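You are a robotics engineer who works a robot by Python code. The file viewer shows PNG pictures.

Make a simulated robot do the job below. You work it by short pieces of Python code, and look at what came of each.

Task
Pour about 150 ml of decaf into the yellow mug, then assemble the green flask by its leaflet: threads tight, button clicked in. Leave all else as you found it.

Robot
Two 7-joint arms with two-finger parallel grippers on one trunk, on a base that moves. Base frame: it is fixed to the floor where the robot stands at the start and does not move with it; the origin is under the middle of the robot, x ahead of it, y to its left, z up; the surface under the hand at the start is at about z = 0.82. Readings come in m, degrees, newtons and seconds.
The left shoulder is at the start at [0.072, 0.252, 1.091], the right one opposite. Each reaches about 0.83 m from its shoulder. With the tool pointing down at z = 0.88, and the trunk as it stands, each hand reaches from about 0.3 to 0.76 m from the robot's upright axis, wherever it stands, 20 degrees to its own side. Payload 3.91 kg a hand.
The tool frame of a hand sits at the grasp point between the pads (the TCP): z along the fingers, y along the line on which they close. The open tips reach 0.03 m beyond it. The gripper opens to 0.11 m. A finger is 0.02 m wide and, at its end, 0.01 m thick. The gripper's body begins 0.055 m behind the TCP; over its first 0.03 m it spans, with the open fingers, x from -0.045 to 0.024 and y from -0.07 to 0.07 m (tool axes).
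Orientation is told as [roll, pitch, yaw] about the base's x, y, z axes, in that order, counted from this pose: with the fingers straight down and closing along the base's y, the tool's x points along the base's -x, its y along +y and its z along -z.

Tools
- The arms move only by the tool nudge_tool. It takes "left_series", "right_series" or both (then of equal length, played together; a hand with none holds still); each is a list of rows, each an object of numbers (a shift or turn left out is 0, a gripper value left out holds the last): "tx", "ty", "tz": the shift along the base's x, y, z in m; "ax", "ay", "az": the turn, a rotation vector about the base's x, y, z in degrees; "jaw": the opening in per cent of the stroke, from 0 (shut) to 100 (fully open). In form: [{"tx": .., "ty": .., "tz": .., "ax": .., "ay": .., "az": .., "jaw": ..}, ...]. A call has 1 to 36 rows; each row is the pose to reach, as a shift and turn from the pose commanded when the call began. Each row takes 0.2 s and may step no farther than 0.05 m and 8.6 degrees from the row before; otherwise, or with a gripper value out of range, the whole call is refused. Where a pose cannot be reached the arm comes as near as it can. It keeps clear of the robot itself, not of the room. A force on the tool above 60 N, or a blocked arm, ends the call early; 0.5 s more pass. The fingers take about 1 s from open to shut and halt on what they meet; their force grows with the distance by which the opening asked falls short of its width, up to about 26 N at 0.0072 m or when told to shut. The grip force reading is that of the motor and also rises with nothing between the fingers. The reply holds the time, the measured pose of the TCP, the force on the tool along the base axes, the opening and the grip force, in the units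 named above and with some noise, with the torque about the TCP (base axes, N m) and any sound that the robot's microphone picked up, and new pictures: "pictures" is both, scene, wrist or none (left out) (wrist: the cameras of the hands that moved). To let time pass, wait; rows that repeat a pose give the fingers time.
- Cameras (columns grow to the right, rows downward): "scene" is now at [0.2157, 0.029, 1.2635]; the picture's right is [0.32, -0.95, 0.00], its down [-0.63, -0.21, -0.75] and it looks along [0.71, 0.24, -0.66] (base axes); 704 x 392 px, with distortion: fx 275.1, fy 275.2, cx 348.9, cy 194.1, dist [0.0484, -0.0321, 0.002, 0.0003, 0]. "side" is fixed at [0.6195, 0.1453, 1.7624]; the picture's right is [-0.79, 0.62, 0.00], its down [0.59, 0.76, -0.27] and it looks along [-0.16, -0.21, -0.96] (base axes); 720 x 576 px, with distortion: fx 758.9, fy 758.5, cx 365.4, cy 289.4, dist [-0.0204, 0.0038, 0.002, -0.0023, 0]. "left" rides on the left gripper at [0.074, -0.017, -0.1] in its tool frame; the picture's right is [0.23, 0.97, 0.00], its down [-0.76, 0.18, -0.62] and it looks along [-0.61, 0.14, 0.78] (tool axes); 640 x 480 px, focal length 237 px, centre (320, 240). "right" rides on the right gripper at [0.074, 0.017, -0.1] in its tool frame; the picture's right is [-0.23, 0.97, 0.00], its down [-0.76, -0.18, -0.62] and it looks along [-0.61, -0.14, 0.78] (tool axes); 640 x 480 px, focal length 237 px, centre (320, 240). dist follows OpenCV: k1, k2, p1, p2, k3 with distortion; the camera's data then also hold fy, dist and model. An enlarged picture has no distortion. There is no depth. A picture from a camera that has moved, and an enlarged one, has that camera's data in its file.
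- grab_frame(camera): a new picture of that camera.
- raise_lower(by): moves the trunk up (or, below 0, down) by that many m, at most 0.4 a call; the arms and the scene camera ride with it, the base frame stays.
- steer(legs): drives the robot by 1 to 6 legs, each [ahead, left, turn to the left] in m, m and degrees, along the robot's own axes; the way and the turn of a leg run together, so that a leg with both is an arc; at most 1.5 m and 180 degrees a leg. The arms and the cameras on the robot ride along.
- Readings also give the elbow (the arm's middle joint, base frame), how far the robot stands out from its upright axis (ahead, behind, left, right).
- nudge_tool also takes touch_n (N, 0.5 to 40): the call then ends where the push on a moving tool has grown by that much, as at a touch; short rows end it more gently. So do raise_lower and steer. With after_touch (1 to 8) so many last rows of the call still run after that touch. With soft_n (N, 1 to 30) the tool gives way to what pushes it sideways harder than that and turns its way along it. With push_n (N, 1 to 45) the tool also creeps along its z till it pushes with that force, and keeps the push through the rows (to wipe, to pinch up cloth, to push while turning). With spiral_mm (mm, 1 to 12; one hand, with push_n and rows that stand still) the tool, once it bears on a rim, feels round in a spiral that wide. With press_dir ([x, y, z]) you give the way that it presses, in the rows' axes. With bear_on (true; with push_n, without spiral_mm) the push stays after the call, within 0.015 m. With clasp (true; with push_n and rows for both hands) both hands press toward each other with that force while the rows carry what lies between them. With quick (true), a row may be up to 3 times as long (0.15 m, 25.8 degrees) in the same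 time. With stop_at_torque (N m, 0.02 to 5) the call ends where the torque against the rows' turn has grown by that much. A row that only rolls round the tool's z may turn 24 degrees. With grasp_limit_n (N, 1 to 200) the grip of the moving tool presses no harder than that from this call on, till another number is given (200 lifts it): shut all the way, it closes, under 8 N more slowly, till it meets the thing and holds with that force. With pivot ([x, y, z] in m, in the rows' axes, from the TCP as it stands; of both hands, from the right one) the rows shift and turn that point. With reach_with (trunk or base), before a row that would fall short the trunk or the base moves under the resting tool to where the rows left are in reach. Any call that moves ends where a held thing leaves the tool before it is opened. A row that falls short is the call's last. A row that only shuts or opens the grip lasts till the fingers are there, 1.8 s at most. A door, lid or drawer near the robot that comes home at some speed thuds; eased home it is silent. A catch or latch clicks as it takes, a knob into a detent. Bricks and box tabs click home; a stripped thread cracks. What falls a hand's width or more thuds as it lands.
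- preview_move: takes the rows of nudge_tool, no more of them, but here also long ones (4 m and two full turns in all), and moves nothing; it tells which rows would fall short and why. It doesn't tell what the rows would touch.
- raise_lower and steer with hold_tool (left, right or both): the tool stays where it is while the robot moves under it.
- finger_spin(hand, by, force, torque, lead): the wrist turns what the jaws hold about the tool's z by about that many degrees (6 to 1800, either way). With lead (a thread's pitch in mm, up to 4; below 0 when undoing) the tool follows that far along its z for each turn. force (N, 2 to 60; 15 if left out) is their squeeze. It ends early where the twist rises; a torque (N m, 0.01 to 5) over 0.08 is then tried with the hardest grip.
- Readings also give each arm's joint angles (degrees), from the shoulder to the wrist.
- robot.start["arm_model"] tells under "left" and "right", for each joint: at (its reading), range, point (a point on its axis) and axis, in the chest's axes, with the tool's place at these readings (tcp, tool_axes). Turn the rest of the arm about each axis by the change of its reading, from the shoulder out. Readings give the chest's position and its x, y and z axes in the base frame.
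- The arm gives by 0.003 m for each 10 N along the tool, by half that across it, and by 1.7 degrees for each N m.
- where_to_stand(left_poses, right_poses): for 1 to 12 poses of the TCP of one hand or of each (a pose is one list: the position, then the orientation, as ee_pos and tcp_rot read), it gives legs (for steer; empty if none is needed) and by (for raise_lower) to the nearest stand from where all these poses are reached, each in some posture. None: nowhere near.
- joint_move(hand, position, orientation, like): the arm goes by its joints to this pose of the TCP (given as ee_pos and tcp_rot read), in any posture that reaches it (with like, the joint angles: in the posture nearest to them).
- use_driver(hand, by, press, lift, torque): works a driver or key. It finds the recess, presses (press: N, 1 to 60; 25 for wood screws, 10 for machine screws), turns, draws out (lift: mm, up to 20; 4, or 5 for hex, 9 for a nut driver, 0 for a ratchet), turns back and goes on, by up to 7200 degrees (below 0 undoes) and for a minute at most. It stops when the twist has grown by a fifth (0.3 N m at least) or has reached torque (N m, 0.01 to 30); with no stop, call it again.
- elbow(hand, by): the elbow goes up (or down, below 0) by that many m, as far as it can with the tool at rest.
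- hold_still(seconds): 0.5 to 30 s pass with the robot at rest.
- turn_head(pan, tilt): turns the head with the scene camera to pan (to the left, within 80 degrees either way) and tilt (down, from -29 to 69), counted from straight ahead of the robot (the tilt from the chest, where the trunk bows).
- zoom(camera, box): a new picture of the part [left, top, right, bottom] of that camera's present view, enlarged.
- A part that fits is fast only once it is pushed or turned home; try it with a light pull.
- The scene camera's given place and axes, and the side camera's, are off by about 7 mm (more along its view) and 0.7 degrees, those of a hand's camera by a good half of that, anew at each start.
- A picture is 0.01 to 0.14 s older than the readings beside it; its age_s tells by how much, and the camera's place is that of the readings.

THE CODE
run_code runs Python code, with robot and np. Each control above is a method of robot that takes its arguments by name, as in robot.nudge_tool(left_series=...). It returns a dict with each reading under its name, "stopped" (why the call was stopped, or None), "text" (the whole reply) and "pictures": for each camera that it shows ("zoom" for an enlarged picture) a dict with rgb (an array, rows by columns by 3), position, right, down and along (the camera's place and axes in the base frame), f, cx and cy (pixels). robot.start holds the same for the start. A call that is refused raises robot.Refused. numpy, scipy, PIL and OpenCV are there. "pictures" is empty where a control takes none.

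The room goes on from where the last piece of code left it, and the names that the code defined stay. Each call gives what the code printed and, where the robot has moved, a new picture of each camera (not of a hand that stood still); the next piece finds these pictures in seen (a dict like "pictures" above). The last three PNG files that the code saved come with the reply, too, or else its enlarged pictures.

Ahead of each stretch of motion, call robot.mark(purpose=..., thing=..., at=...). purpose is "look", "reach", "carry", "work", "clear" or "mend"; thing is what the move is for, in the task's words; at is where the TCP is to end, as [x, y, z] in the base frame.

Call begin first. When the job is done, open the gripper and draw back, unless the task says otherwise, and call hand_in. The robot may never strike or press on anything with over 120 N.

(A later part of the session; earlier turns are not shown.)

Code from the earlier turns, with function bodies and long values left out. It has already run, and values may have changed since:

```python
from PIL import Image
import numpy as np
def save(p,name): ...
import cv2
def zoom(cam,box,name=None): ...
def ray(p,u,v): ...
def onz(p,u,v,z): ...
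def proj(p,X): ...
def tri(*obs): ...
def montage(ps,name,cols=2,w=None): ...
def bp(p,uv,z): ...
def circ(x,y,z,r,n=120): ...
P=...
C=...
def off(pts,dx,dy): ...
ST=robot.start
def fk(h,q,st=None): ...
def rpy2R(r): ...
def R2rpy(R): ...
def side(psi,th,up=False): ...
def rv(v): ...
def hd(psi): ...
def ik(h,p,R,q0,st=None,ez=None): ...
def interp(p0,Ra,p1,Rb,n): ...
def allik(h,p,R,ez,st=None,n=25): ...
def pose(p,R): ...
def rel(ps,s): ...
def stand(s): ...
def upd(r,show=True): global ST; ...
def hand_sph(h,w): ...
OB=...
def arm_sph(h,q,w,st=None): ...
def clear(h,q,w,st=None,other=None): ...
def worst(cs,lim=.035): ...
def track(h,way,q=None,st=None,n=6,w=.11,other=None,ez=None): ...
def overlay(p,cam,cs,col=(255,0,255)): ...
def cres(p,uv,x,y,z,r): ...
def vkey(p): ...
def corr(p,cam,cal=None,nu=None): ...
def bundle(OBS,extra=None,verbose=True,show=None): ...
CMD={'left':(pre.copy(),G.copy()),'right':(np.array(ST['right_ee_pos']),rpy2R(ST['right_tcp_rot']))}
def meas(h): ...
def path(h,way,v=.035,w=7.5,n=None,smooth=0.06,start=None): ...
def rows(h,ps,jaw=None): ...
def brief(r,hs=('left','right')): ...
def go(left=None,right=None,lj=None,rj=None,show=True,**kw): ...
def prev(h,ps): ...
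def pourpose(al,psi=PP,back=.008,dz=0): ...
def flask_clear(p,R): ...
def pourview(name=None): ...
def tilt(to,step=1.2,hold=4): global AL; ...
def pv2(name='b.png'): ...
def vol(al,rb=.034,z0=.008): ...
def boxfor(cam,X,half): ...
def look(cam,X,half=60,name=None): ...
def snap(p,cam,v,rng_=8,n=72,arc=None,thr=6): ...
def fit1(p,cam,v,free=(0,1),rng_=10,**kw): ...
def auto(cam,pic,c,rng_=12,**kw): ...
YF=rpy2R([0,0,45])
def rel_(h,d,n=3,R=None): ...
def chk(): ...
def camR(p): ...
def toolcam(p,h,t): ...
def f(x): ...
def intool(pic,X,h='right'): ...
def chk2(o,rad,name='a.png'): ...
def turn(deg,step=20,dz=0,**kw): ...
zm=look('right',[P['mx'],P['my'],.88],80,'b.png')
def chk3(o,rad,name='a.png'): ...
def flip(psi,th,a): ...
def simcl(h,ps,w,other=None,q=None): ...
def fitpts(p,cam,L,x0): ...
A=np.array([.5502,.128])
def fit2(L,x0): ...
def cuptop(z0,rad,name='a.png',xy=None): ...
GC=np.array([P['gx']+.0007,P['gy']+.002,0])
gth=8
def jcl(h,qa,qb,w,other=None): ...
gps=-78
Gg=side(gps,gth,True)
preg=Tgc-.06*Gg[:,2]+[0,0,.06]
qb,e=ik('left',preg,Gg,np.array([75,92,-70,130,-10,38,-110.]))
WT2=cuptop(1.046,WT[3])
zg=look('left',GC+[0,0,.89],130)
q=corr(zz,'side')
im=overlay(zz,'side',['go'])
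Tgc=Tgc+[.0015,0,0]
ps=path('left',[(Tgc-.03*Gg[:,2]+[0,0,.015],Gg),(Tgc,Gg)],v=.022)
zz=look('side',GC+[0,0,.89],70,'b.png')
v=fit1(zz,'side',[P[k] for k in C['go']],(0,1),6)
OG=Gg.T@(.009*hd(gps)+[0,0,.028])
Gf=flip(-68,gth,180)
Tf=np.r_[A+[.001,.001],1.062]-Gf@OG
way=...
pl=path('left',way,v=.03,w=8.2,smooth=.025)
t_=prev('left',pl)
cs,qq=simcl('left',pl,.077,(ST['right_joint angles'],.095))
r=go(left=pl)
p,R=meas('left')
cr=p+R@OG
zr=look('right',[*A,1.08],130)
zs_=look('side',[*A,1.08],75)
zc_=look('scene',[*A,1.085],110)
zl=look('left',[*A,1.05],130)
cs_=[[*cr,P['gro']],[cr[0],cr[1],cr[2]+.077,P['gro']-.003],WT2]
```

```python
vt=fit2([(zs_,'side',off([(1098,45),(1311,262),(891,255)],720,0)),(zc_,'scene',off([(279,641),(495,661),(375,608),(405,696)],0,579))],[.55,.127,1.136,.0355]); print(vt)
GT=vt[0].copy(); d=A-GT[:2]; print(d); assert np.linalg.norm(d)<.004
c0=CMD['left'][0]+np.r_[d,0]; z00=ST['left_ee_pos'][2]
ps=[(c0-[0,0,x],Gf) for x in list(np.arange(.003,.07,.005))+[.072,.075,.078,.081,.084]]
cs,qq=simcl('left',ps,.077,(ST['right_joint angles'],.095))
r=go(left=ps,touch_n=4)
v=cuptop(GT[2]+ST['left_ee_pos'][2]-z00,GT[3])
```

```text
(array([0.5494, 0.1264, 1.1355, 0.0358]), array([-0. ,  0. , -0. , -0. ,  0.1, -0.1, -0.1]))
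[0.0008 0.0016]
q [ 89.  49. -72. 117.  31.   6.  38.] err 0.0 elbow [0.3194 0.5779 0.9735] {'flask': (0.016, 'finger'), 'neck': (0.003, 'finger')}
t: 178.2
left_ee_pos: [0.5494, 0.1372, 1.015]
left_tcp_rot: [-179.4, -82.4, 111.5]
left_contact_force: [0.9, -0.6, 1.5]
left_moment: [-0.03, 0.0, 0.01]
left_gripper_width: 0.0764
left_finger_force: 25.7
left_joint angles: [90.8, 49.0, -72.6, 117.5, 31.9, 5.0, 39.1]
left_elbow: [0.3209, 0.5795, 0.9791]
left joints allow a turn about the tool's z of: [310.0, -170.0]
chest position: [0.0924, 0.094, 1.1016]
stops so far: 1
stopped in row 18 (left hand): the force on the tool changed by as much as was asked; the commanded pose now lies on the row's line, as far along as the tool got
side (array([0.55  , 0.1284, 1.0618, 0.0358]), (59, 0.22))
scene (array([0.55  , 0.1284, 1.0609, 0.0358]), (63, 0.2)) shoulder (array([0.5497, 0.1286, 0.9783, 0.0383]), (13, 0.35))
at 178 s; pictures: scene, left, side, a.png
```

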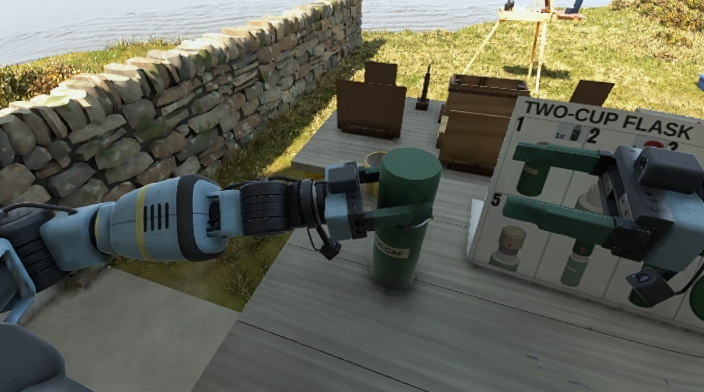

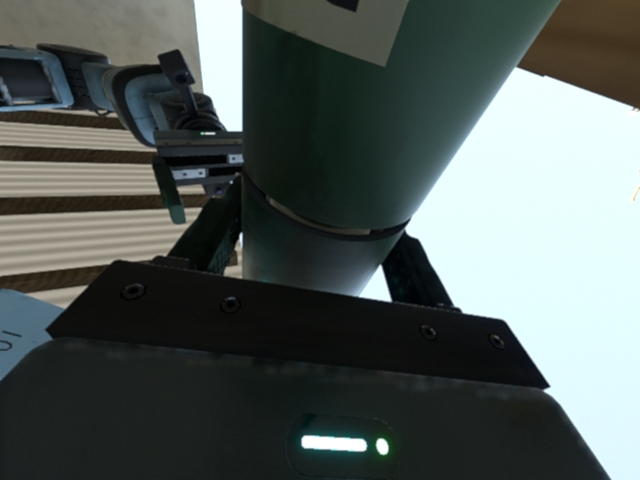

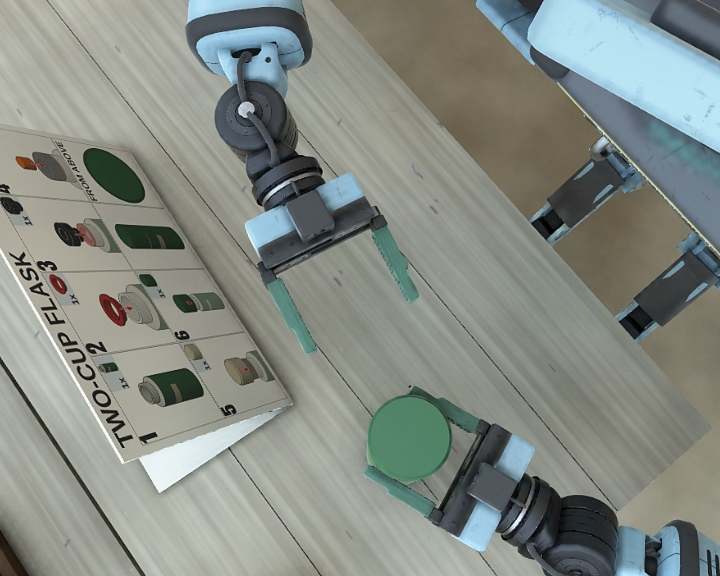

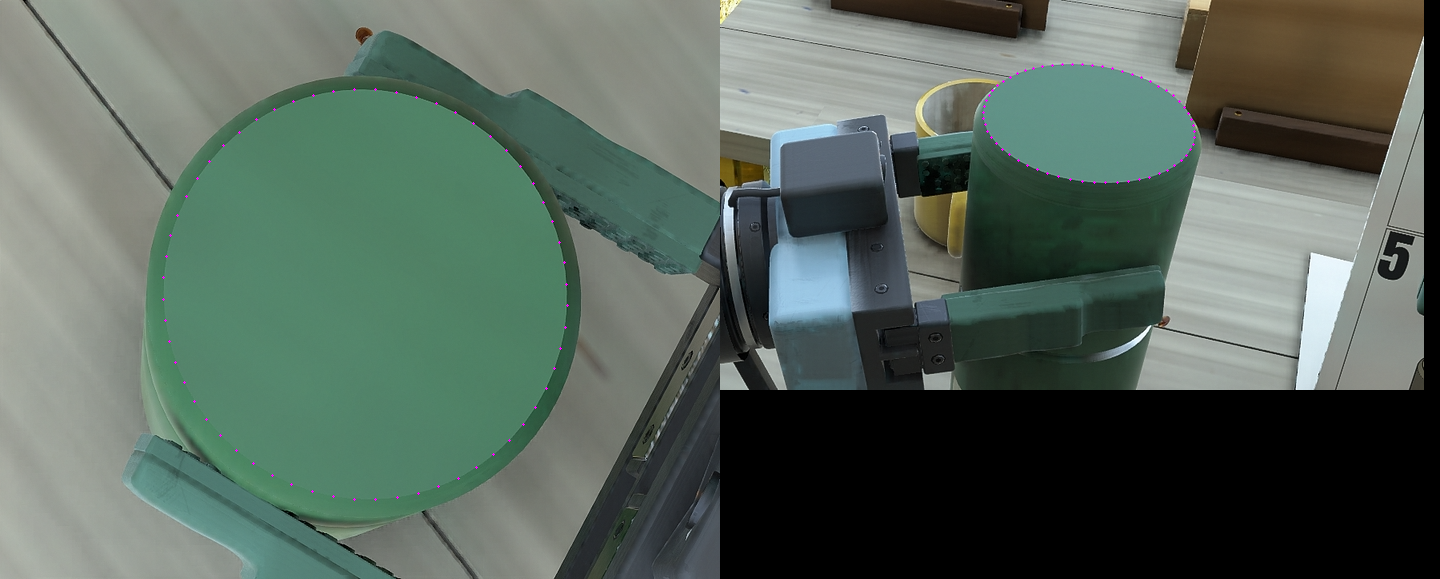

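```python
c1=np.r_[c0[:2],ST['left_ee_pos'][2]]; CMD['left']=(c1,Gf); OB['neck']=[*A,.039,1.062]
GH=side(-68,8); TH_=np.r_[c1[:2],.935]
ps=[(c1,Gf)]+path('left',[(TH_,GH)],v=.022,w=5); print(prev('left',ps)); simcl('left',ps,.1)
robot.mark(purpose='reach',thing='green flask',at=[float(v) for v in TH_])
r=go(left=ps+[ps[-1]],lj={0:90,-1:0})
v=cuptop(1.061,GT[3])
qa=np.array(ST['right_joint angles']); ot=(ST['left_joint angles'],.077)
for tgt in (np.r_[A,1.14],np.r_[A-[.015,.03],1.145],np.r_[A-[.03,.06],1.135],np.r_[A-[.02,.04],1.16]):
    qb,e=ik('right',tgt,YF,np.array([138,3,-83,70,-76,103,-153.])); print(tgt,e); jcl('right',qa,qb,.095,ot)
```

```text
every row is in reach
q [102.  50. -92. 116.  31.   1.  41.] err 0.0 elbow [0.3352 0.5811 1.0172] {'flask': (0.008, 'finger'), 'neck': (0.007, 'finger'), 'table': (0.021, 'cam')}
t: 181.2
left_ee_pos: [0.5491, 0.1393, 0.935]
left_tcp_rot: [1.0, -82.1, -69.2]
left_contact_force: [0.1, -0.4, 0.5]
left_moment: [0.0, 0.02, 0.0]
left_gripper_width: 0.0771
left_finger_force: 26.6
left_joint angles: [102.5, 49.7, -91.8, 115.4, 30.8, 1.2, 41.8]
left_elbow: [0.3338, 0.5817, 1.0186]
left joints allow a turn about the tool's z of: [330.0, -180.0]
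chest position: [0.0924, 0.094, 1.1017]
stops so far: 1
side (array([0.5507, 0.1286, 1.061 , 0.0358]), (58, 0.15))
scene (array([0.5507, 0.1287, 1.061 , 0.0358]), (63, 0.17)) shoulder (array([0.5507, 0.1289, 0.9783, 0.0383]), (32, 0.31))
[0.5502 0.128  1.14  ] 0.0004599948940326845
  joint path [ 143.    0.  -80.   63.  -73.  108. -157.] {'neck': (-0.006, 'finger')} [ 0.5041 -0.0024  1.0903] [0.5502 0.128  1.14  ] len 0.17
[0.5352 0.098  1.145 ] 0.00010683256890242632
  joint path [ 143.    6.  -79.   72.  -71.  109. -154.] {'neck': (0.002, 'finger')} [ 0.487  -0.0024  1.0903] [0.5352 0.098  1.145 ] len 0.16
[0.5202 0.068  1.135 ] 0.00044705285107138337
  joint path [ 142.   13.  -79.   82.  -70.  108. -151.] {'neck': (0.008, 'finger')} [ 0.4682 -0.0024  1.0903] [0.5202 0.0687 1.135 ] len 0.16
[0.5302 0.088  1.16  ] 0.00014604502029946786
  joint path [ 145.    7.  -78.   73.  -70.  110. -154.] {'neck': (0.009, 'finger')} [ 0.4843 -0.0024  1.0903] [0.5302 0.088  1.16  ] len 0.16
at 181 s; pictures: scene, left, side, a.png
```

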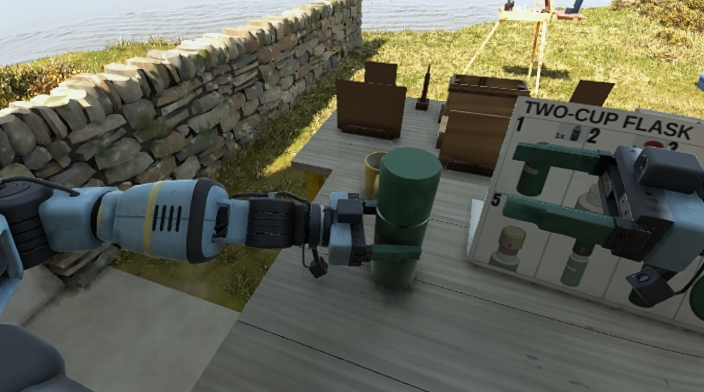

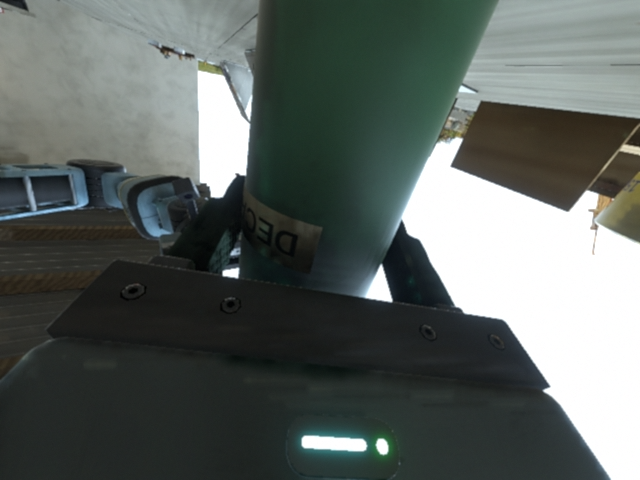

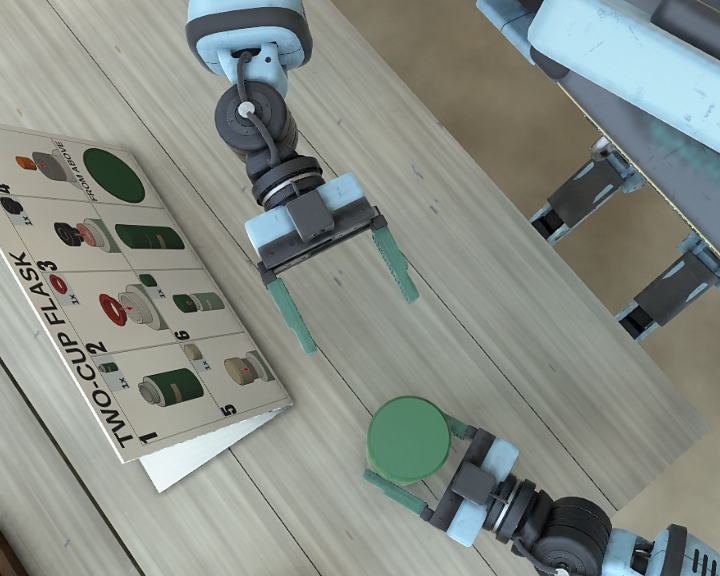

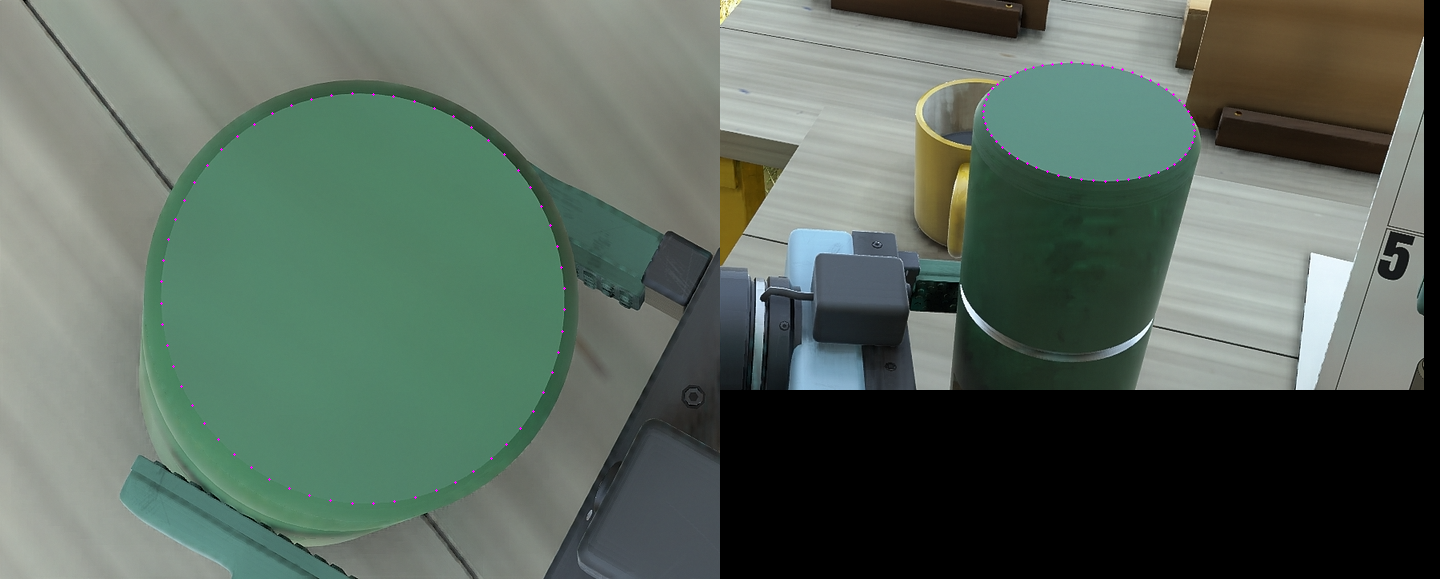

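```python
A=np.array([.5507,.1287]); tgt=np.array([.505,.012,1.135])
qb,e=ik('right',tgt,YF,np.array([140,22,-80,92,-70,106,-148.])); print(e); jcl('right',qa,qb,.095,ot)
cs=[clear('right',qa+(qb-qa)*t,.095,other=ot) for t in np.linspace(0,1,31)]
assert min(c['neck'][0] for c in cs)>.025 and min(c['leaflet'][0] for c in cs)>.04
robot.mark(purpose='reach',thing='green outer cup',at=[.552,.130,1.062])
r=upd(robot.joint_move(hand='right',position=[float(v) for v in tgt],orientation=[0,0,45],like=[float(v) for v in qb]),False); brief(r,['right']); CMD['right']=(tgt.copy(),YF)
assert not r['stopped']
tg=np.r_[A+[.0012,.0018],1.095]
ps=path('right',[(tg+[-.003,-.008,.025],YF),(tg,YF)],v=.028); print(prev('right',ps)); cs,_=simcl('right',ps,.1,ot)
assert min(c['neck'][0] for c in cs)>.008
r=go(right=ps,rj={0:92})
zz=look('right',[*A,1.06],110); v=fit1(zz,'right',[*(A+[.001,.002]),1.0615,GT[3]],(0,1,2),8); o_=intool(zz,v[0]); print(v[::2],o_)
Image.fromarray(overlay(zz,'right',[v[0]])).save('a.png')
```

```text
8.984627246422096e-05
  joint path [ 142.   23.  -78.   92.  -68.  109. -150.] {'neck': (0.032, 'finger')} [ 0.4498 -0.0024  1.0903] [0.5198 0.0442 1.135 ] len 0.17
t: 187.0
right_ee_pos: [0.5077, 0.0112, 1.1359]
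right_tcp_rot: [0.2, 0.0, 44.9]
right_contact_force: [0.5, 0.2, -0.3]
right_moment: [0.03, -0.01, -0.02]
right_gripper_width: 0.0947
right_finger_force: 0.0
right_joint angles: [145.7, 23.1, -83.1, 91.4, -65.3, 105.5, -151.7]
right_elbow: [0.3959, -0.2595, 1.2328]
chest position: [0.0916, 0.0946, 1.1016]
stops so far: 1
every row is in reach
q [ 142.    2.  -87.   69.  -71.  101. -156.] err 0.0 elbow [ 0.4183 -0.1392  1.2165] {'neck': (0.013, 'finger')}
t: 188.9
right_ee_pos: [0.552, 0.1294, 1.0951]
right_tcp_rot: [0.2, 0.1, 44.9]
right_contact_force: [-0.9, 0.0, -0.3]
right_moment: [-0.01, -0.03, 0.0]
right_gripper_width: 0.1015
right_finger_force: 0.2
right_joint angles: [142.0, 2.1, -87.0, 69.0, -70.8, 101.1, -155.6]
right_elbow: [0.422, -0.1392, 1.2154]
right joints allow a turn about the tool's z of: [340.0, -20.0]
chest position: [0.0916, 0.0946, 1.102]
stops so far: 1
(array([0.5521, 0.1303, 1.0628, 0.0358]), (63, 0.27)) [-0.0013 -0.0005  0.0317]
at 189 s; pictures: scene, right, side, a.png
```

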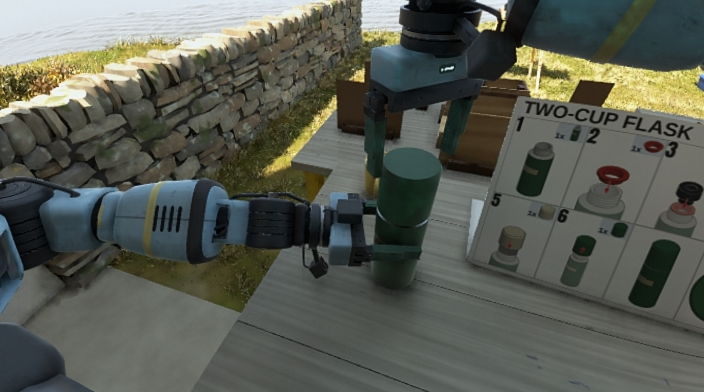

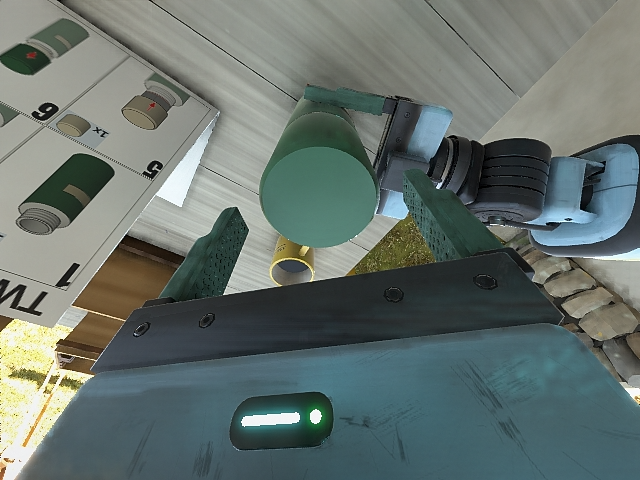

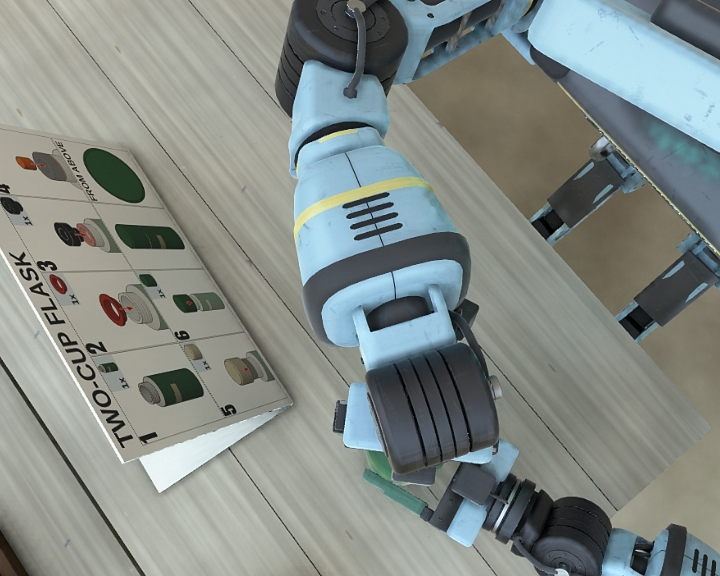

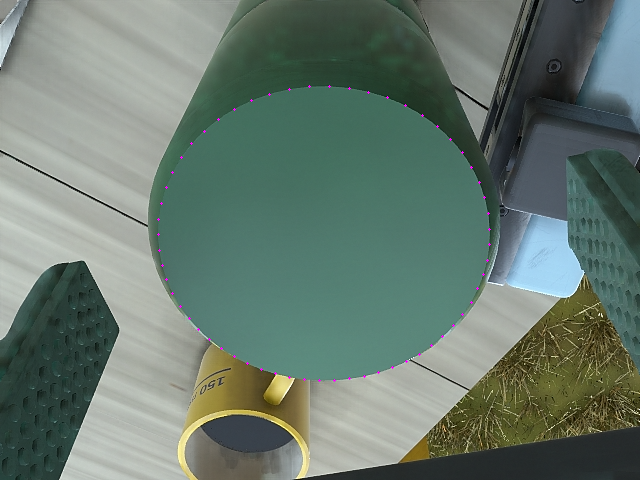

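```python
tg=CMD['right'][0]+YF@[o_[0],o_[1],.033]
ps=path('right',[(tg,YF)],v=.015)
r=go(right=ps+[ps[-1]],rj={-1:0},grasp_limit_n=200,show=('left','right'))
zz=look('right',[*A,1.06],120); v=fit1(zz,'right',[*(A+[.001,.002]),1.0625,GT[3]],(0,1,2),8); o_=intool(zz,v[0]); print(v[::2],o_)
assert np.linalg.norm(o_[:2])<.0025 and .07<ST['right_gripper_width']<.08
robot.mark(purpose='work',thing='green outer cup',at=[float(tg[0]),float(tg[1]),1.057])
r=upd(robot.nudge_tool(right_series=[dict(az=-a) for a in [8,20]+list(range(38,291,18))],push_n=5,stop_at_torque=0.5),False); brief(r); CMD['right']=meas('right')
zc_=look('scene',[*A,1.01],95,'a.png'); print(fit1(zc_,'scene',[*A,1.058,GT[3]],(1,2),8)[::2])
```

```text
t: 191.2
left_ee_pos: [0.5492, 0.1392, 0.935]
left_tcp_rot: [1.0, -82.3, -69.1]
left_contact_force: [1.1, -2.5, -0.7]
left_moment: [-0.07, -0.03, -0.01]
left_gripper_width: 0.077
left_finger_force: 25.5
left_joint angles: [102.3, 49.7, -91.7, 115.3, 30.7, 1.4, 41.7]
left_elbow: [0.3353, 0.5788, 1.0172]
right_ee_pos: [0.5523, 0.1318, 1.0628]
right_tcp_rot: [0.2, 0.0, 44.9]
right_contact_force: [-0.5, 1.1, 0.7]
right_moment: [-0.07, -0.02, -0.06]
right_gripper_width: 0.0777
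right_finger_force: 25.5
right_joint angles: [139.1, 2.8, -88.3, 71.7, -72.8, 98.3, -154.5]
right_elbow: [0.4241, -0.1441, 1.1973]
right joints allow a turn about the tool's z of: [350.0, -20.0]
chest position: [0.0916, 0.0945, 1.102]
stops so far: 1
(array([0.5515, 0.1291, 1.061 , 0.0358]), (40, 0.37)) [ 0.0013 -0.0003 -0.0008]
t: 195.2
left_ee_pos: [0.5494, 0.1393, 0.9351]
left_tcp_rot: [0.1, -82.3, -68.4]
left_contact_force: [3.0, -1.5, 0.3]
left_moment: [-0.03, 0.09, -0.1]
left_gripper_width: 0.077
left_finger_force: 25.9
left_joint angles: [102.7, 49.6, -92.1, 115.2, 30.9, 1.6, 41.9]
left_elbow: [0.3359, 0.5785, 1.0177]
right_ee_pos: [0.553, 0.1325, 1.0594]
right_tcp_rot: [0.2, 0.0, 115.2]
right_contact_force: [-3.2, 1.5, 6.0]
right_moment: [-0.12, 0.04, 0.06]
right_gripper_width: 0.0777
right_finger_force: 25.8
right_joint angles: [156.4, -0.9, -115.3, 72.0, -47.2, 81.2, 125.8]
right_elbow: [0.386, -0.1276, 1.2775]
right joints allow a turn about the tool's z of: [60.0, -310.0]
chest position: [0.0912, 0.0946, 1.102]
stops so far: 1
(array([0.5507, 0.1283, 1.0593, 0.0358]), (40, 0.5))
at 195 s; pictures: scene, right, side, a.png
```

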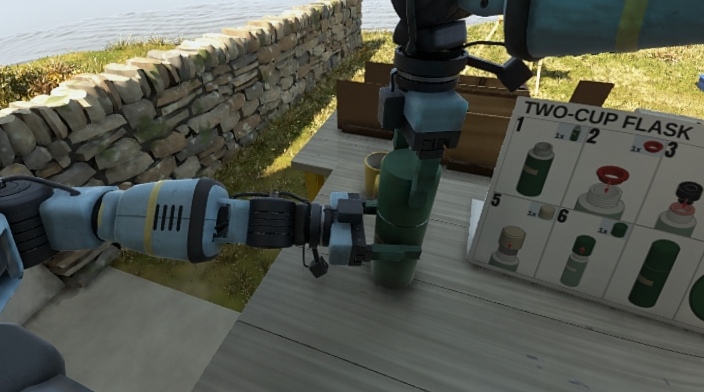

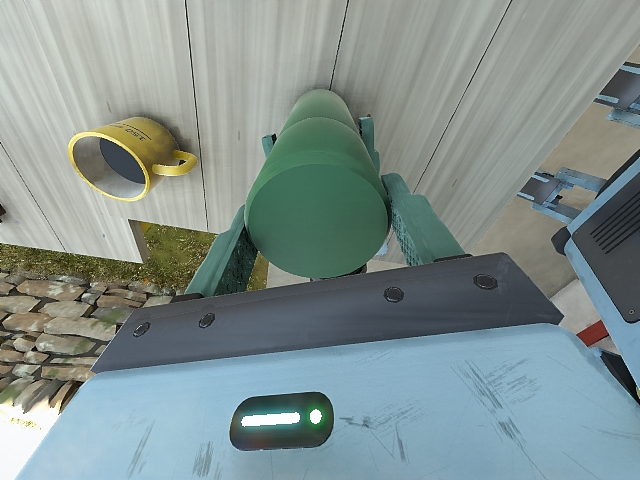

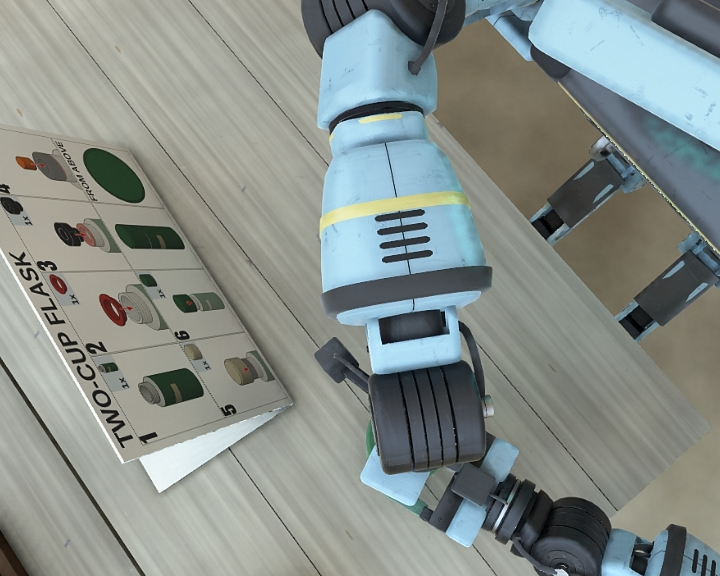

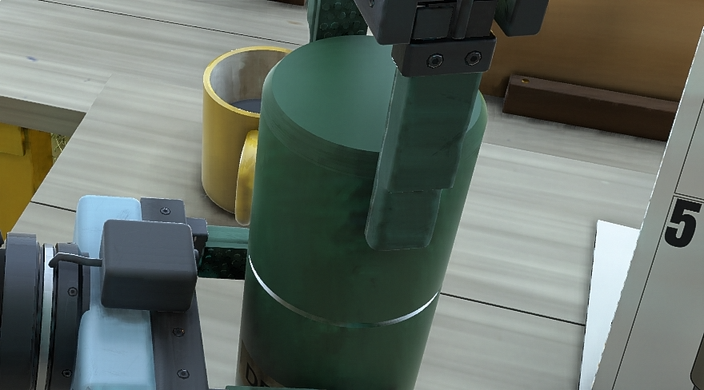

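```python
r=upd(robot.nudge_tool(right_series=[dict(jaw=80)]+[dict(az=a,tx=-.001,ty=-.0003) for a in [12]+list(range(34,277,22))+[290]]+[dict(az=290,tx=-.001,ty=-.0003,jaw=0)],grasp_limit_n=17),False); brief(r); CMD['right']=meas('right')
assert not r['stopped']
angs=[8]+list(range(22,135,14))+list(range(141,300,7))
r=upd(robot.nudge_tool(right_series=[dict(az=-a) for a in angs],push_n=4,stop_at_torque=0.8),False); brief(r); CMD['right']=meas('right')
zc_=look('scene',[*A,1.01],95,'a.png'); print(fit1(zc_,'scene',[*A,1.057,GT[3]],(1,2),8)[::2])
```

```text
t: 200.2
left_ee_pos: [0.5493, 0.1395, 0.9351]
left_tcp_rot: [0.7, -82.2, -68.9]
left_contact_force: [1.4, -0.5, -0.3]
left_moment: [-0.03, -0.01, -0.01]
left_gripper_width: 0.077
left_finger_force: 26.3
left_joint angles: [102.4, 49.7, -91.8, 115.3, 30.8, 1.4, 41.7]
left_elbow: [0.3359, 0.5785, 1.0177]
right_ee_pos: [0.5525, 0.1322, 1.0571]
right_tcp_rot: [0.1, 0.0, 45.1]
right_contact_force: [-1.8, 1.8, 0.4]
right_moment: [-0.01, 0.0, 0.02]
right_gripper_width: 0.0771
right_finger_force: 15.0
right_joint angles: [135.4, 3.0, -83.6, 72.6, -77.4, 101.0, -153.4]
right_elbow: [0.4301, -0.1452, 1.182]
right joints allow a turn about the tool's z of: [350.0, -20.0]
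chest position: [0.0915, 0.0946, 1.1024]
stops so far: 1
t: 202.1
left_ee_pos: [0.5496, 0.1397, 0.9352]
left_tcp_rot: [2.0, -82.5, -70.5]
left_contact_force: [-0.6, -1.9, -0.6]
left_moment: [0.01, -0.02, 0.48]
left_gripper_width: 0.0764
left_finger_force: 24.3
left_joint angles: [102.6, 49.6, -92.1, 115.0, 30.8, 2.0, 41.5]
left_elbow: [0.3359, 0.5785, 1.0177]
right_ee_pos: [0.5534, 0.1325, 1.0574]
right_tcp_rot: [0.0, -0.2, -22.6]
right_contact_force: [2.3, 1.8, -0.8]
right_moment: [0.04, -0.12, -0.5]
right_gripper_width: 0.077
right_finger_force: 15.5
right_joint angles: [137.3, 3.2, -86.5, 72.8, -75.2, 98.9, -86.0]
right_elbow: [0.427, -0.1436, 1.1909]
right joints allow a turn about the tool's z of: [280.0, -80.0]
chest position: [0.0915, 0.0948, 1.1024]
stops so far: 1
stopped in row 7 (right hand): the torque grew by the amount asked; the commanded pose is now the measured one
(array([0.5507, 0.1294, 1.0581, 0.0358]), (59, 0.25))
at 202 s; pictures: scene, right, side, a.png
```

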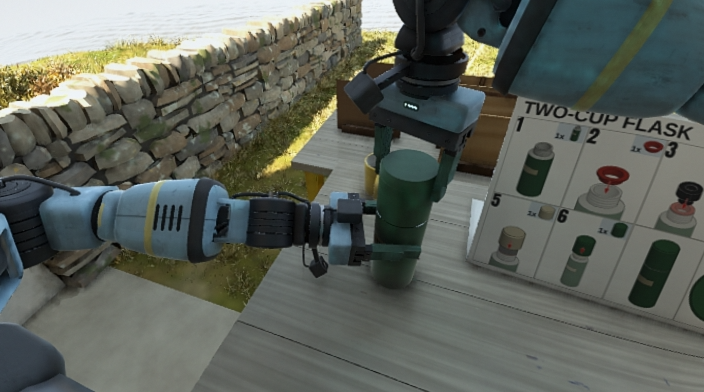

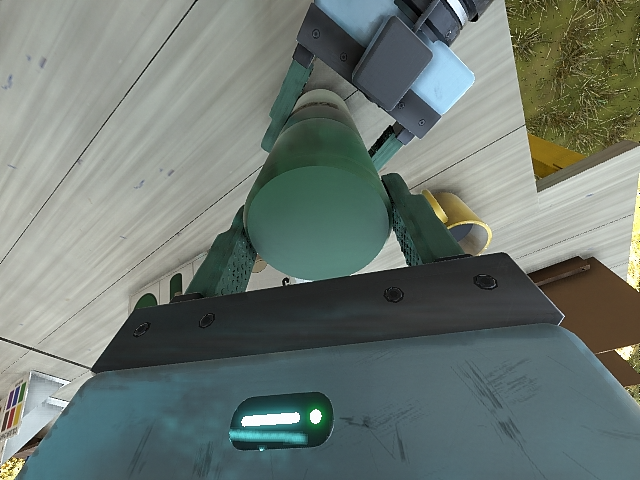

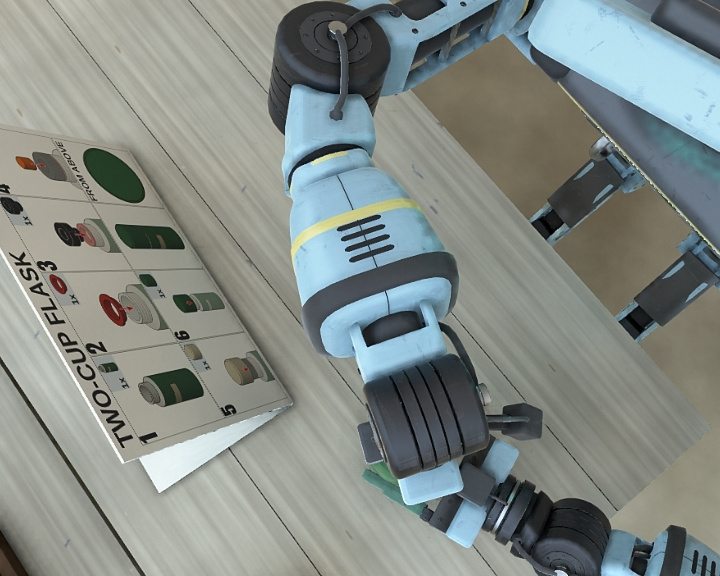

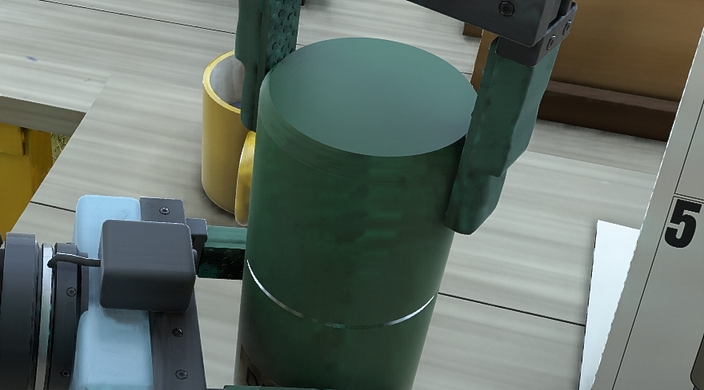

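```python
r=upd(robot.nudge_tool(right_series=[dict(jaw=0)]+[dict(az=-a) for a in np.arange(1,13,1.)],grasp_limit_n=200,stop_at_torque=0.5),False); brief(r); CMD['right']=meas('right')
r=upd(robot.nudge_tool(right_series=[dict(tz=.0012,az=1.5)]+[dict(tz=.0025,az=2.5)]*4),False); brief(r); CMD['right']=meas('right')
zc_=look('scene',[*A,1.01],95,'a.png'); print(fit1(zc_,'scene',[*A,1.057,GT[3]],(1,2),8)[::2])
```

```text
t: 203.7
left_ee_pos: [0.5493, 0.1391, 0.9352]
left_tcp_rot: [2.2, -82.5, -72.4]
left_contact_force: [0.7, -0.7, 0.6]
left_moment: [0.03, 0.06, 0.01]
left_gripper_width: 0.0765
left_finger_force: 24.7
left_joint angles: [105.9, 49.3, -95.9, 113.9, 30.9, 5.1, 42.5]
left_elbow: [0.3433, 0.578, 1.0279]
right_ee_pos: [0.553, 0.1317, 1.057]
right_tcp_rot: [0.1, -0.3, -24.5]
right_contact_force: [1.1, 0.4, 0.1]
right_moment: [-0.03, -0.03, 0.03]
right_gripper_width: 0.0768
right_finger_force: 25.2
right_joint angles: [137.3, 3.2, -86.6, 73.0, -75.1, 98.9, -83.9]
right_elbow: [0.427, -0.1436, 1.1909]
right joints allow a turn about the tool's z of: [280.0, -90.0]
chest position: [0.0916, 0.0947, 1.1024]
stops so far: 1
stopped in row 6 (right hand): the torque grew by the amount asked; the commanded pose is now the measured one
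t: 204.8
left_ee_pos: [0.5502, 0.1386, 0.9371]
left_tcp_rot: [3.2, -82.3, -72.2]
left_contact_force: [-1.6, -1.7, 0.9]
left_mean force: [-1.54, -0.96, 0.35]
left_moment: [0.08, -0.03, 0.7]
left_gripper_width: 0.0765
left_finger_force: 24.8
left_joint angles: [104.0, 49.5, -93.6, 114.7, 30.9, 3.0, 41.8]
left_elbow: [0.3387, 0.5818, 1.0222]
right_ee_pos: [0.5535, 0.1317, 1.0571]
right_tcp_rot: [0.3, -0.2, -23.4]
right_contact_force: [1.1, 0.9, -2.9]
right_mean force: [1.53, 0.94, -3.2]
right_moment: [0.07, -0.11, -0.68]
right_gripper_width: 0.0768
right_finger_force: 25.6
right_joint angles: [137.2, 3.4, -86.4, 73.2, -75.3, 98.8, -85.2]
right_elbow: [0.4285, -0.1489, 1.1901]
right joints allow a turn about the tool's z of: [280.0, -80.0]
chest position: [0.0919, 0.0947, 1.1024]
stops so far: 1
(array([0.5507, 0.129 , 1.0581, 0.0358]), (58, 0.35))
at 205 s; pictures: scene, side, a.png
```

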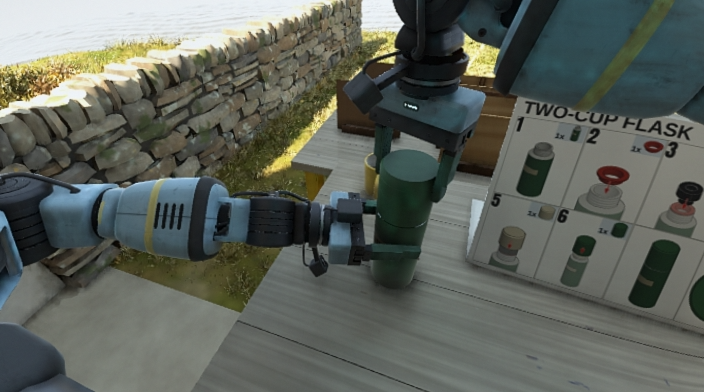

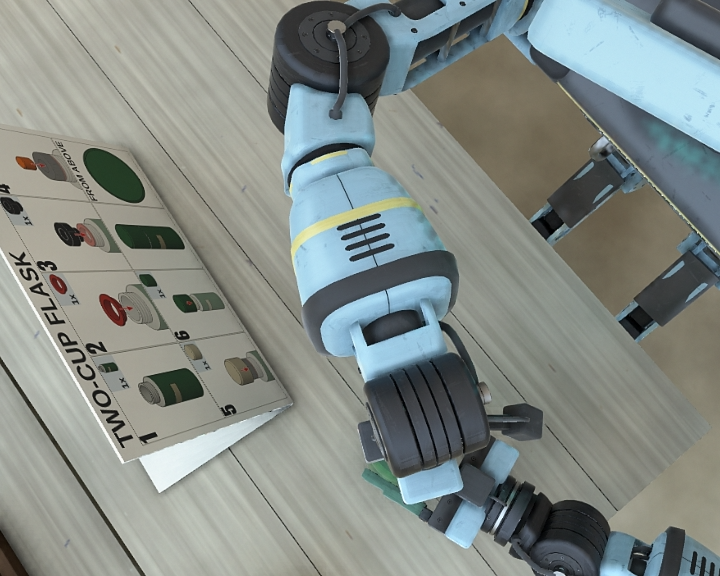

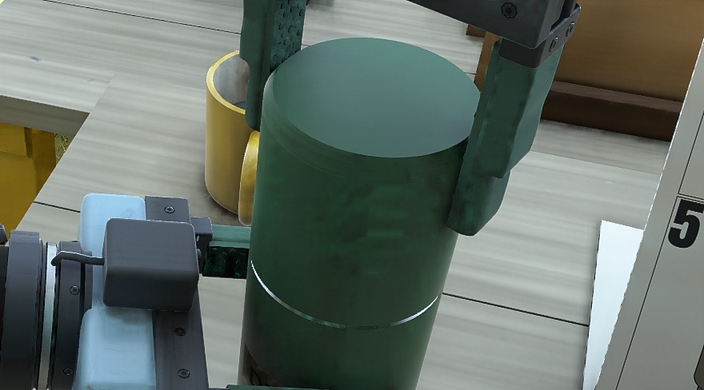

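```python
r=upd(robot.nudge_tool(right_series=[dict(az=-a,tz=-min(.0025,a*.001)) for a in (1.5,3,4,5,6,6.5,6.5)]),False); brief(r); CMD['right']=meas('right')
```

```text
t: 206.3
left_ee_pos: [0.5501, 0.1382, 0.9354]
left_tcp_rot: [0.9, -82.4, -72.7]
left_contact_force: [3.8, 0.2, 0.5]
left_moment: [-0.03, 0.15, -0.94]
left_gripper_width: 0.0765
left_finger_force: 24.7
left_joint angles: [108.5, 48.9, -98.9, 113.0, 30.9, 7.7, 43.6]
left_elbow: [0.3415, 0.5785, 1.0369]
right_ee_pos: [0.5527, 0.1318, 1.0571]
right_tcp_rot: [-0.2, -0.2, -26.7]
right_contact_force: [-2.4, -1.5, -0.6]
right_moment: [-0.06, 0.05, 0.95]
right_gripper_width: 0.0768
right_finger_force: 25.4
right_joint angles: [137.4, 3.1, -86.7, 72.9, -75.0, 99.1, -81.9]
right_elbow: [0.4293, -0.1445, 1.1923]
right joints allow a turn about the tool's z of: [270.0, -90.0]
chest position: [0.0916, 0.0945, 1.1024]
stops so far: 1
at 206 s; pictures: scene, right, side
```

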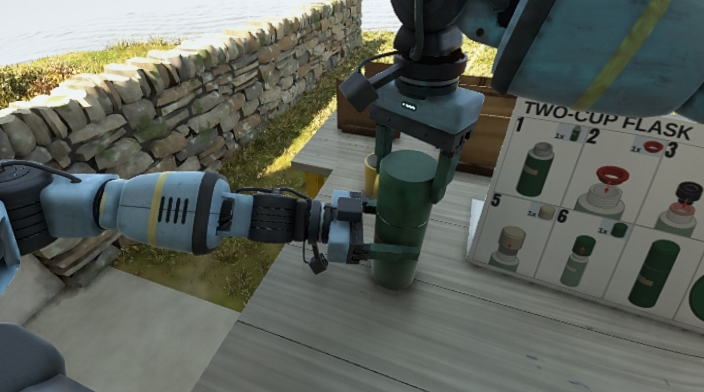

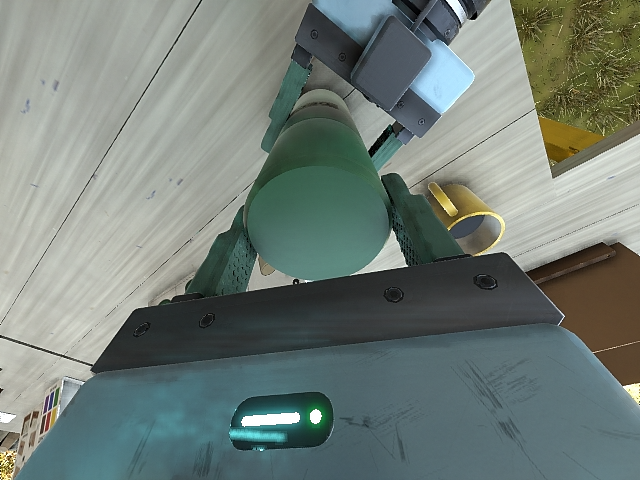

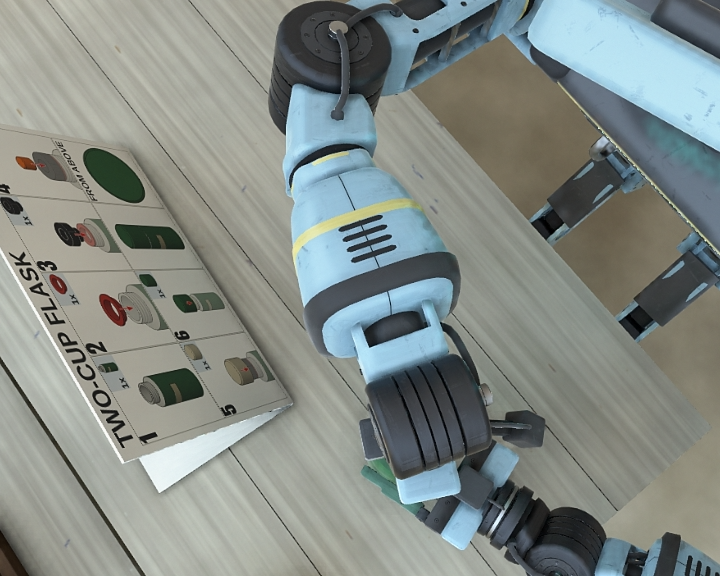

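```python
robot.mark(purpose='clear',thing='green flask',at=[.48,-.01,1.125])
r=upd(robot.nudge_tool(right_series=[dict(az=1.8),dict(az=1.8,jaw=92)]),False); CMD['right']=meas('right'); CMD['left']=meas('left'); print(r['left_contact_force'],r['left_moment'],r['right_gripper_width'])
p,R=CMD['right']; pl0,RL=CMD['left']
pr=path('right',[(p+[0,0,.066],R),([.48,-.01,1.125],rpy2R([0,0,-10]))],n=11,smooth=.04)
pl=[(pl0,RL)]+path('left',[(pl0-.07*RL[:,2],RL),(pl0-.15*RL[:,2]+[0,0,.03],RL)],n=11); pr=[(p,R)]+pr
OB['neck'][3]=1.059; cs,_=simcl('right',pr,.1); simcl('left',pl,.11); assert min(c['neck'][0] for c in cs)>.006
r=go(left=pl,right=pr,lj={0:100})
zoom('scene',[290,135,510,300],'a.png')
zl=look('left',[*A,.98],130); zr=look('right',[*A,.98],130); zs_=zoom('side',[200,260,600,576]); zm=zoom('scene',[322,140,440,205])
montage([zl,zr,zs_,zm],'b.png')
```

```text
[0.5, 1.2, 1.0] [0.1, 0.15, -0.01] 0.1011
q [142.  28. -78. 100. -66. 108. -92.] err 0.0 elbow [ 0.3933 -0.2871  1.2104] {'neck': (0.004, 'finger')}
q [ 134.   74. -121.  124.   15.   22.   63.] err 0.0 elbow [0.2247 0.6599 1.105 ] {'flask': (0.012, 'finger'), 'neck': (0.011, 'finger'), 'table': (0.021, 'cam')}
Traceback (most recent call last):
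  File "code76", line 7, in <module>
    OB['neck'][3]=1.059; cs,_=simcl('right',pr,.1); simcl('left',pl,.11); assert min(c['neck'][0] for c in cs)>.006
                                                                                 ^^^^^^^^^^^^^^^^^^^^^^^^^^^^^^^^^^
AssertionError
at 207 s; pictures: scene, right, side
```

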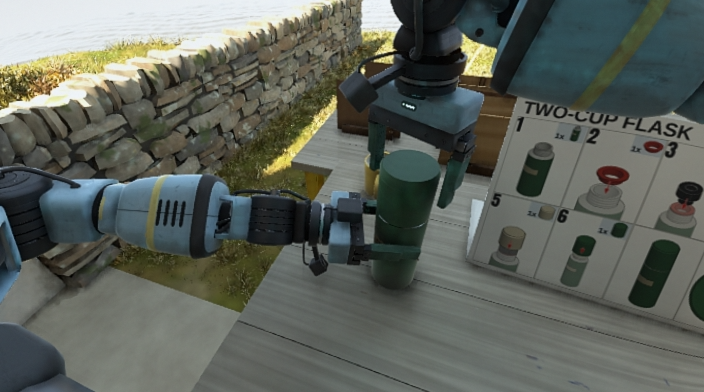

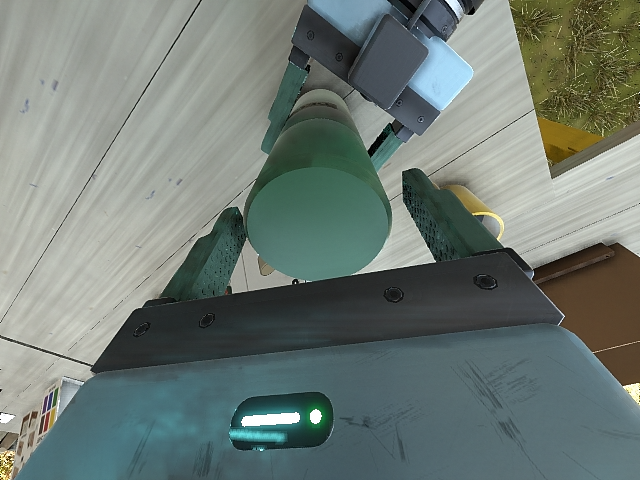

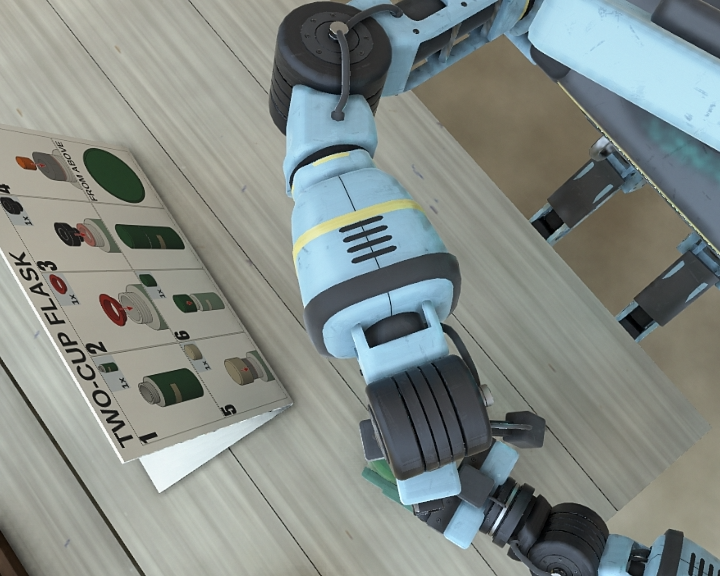

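```python
cs,_=simcl('right',pr,.11); print([round(c['neck'][0],3) for c in cs]); assert min(c['neck'][0] for c in cs)>.006
r=go(left=pl,right=pr,lj={0:100},rj={0:100})
zoom('scene',[290,135,510,300],'a.png')
zl=look('left',[*A,.98],130); zr=look('right',[*A,.98],130); zs_=zoom('side',[200,260,600,576]); zm=zoom('scene',[322,140,440,205])
montage([zl,zr,zs_,zm],'b.png')
v=cuptop(1.058,GT[3],'c.png')
```

```text
q [142.  28. -78. 100. -66. 108. -92.] err 0.0 elbow [ 0.3933 -0.2871  1.2104] {'neck': (0.009, 'finger')}
[0.009, 0.009, 0.01, 0.023, 0.034, 0.032, 0.033, 0.033, 0.034, 0.044, 0.056, 0.063]
t: 210.4
left_ee_pos: [0.4978, 0.2788, 0.9868]
left_tcp_rot: [0.9, -82.7, -71.0]
left_contact_force: [0.4, -0.1, 1.0]
left_moment: [0.01, 0.02, -0.01]
left_gripper_width: 0.11
left_finger_force: 0.0
left_joint angles: [133.4, 74.6, -120.5, 124.1, 15.6, 22.1, 62.6]
left_elbow: [0.2227, 0.6623, 1.0993]
right_ee_pos: [0.4793, -0.0129, 1.1248]
right_tcp_rot: [0.3, -0.4, -10.2]
right_contact_force: [-0.8, 0.3, 0.4]
right_moment: [0.04, 0.0, 0.01]
right_gripper_width: 0.1101
right_finger_force: 0.0
right_joint angles: [145.2, 29.0, -81.9, 100.7, -64.4, 104.5, -93.3]
right_elbow: [0.3855, -0.2934, 1.2236]
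left joints allow a turn about the tool's z of: [310.0, -130.0]
right joints allow a turn about the tool's z of: [270.0, -80.0]
chest position: [0.0927, 0.0939, 1.101]
stops so far: 1
side (array([0.5506, 0.1288, 1.058 , 0.0358]), (55, 0.17))
scene (array([0.5506, 0.129 , 1.0581, 0.0358]), (62, 0.21)) shoulder (array([0.5508, 0.1289, 0.9783, 0.0383]), (18, 0.44))
at 210 s; pictures: scene, right, left, side, a.png, b.png, c.png
```

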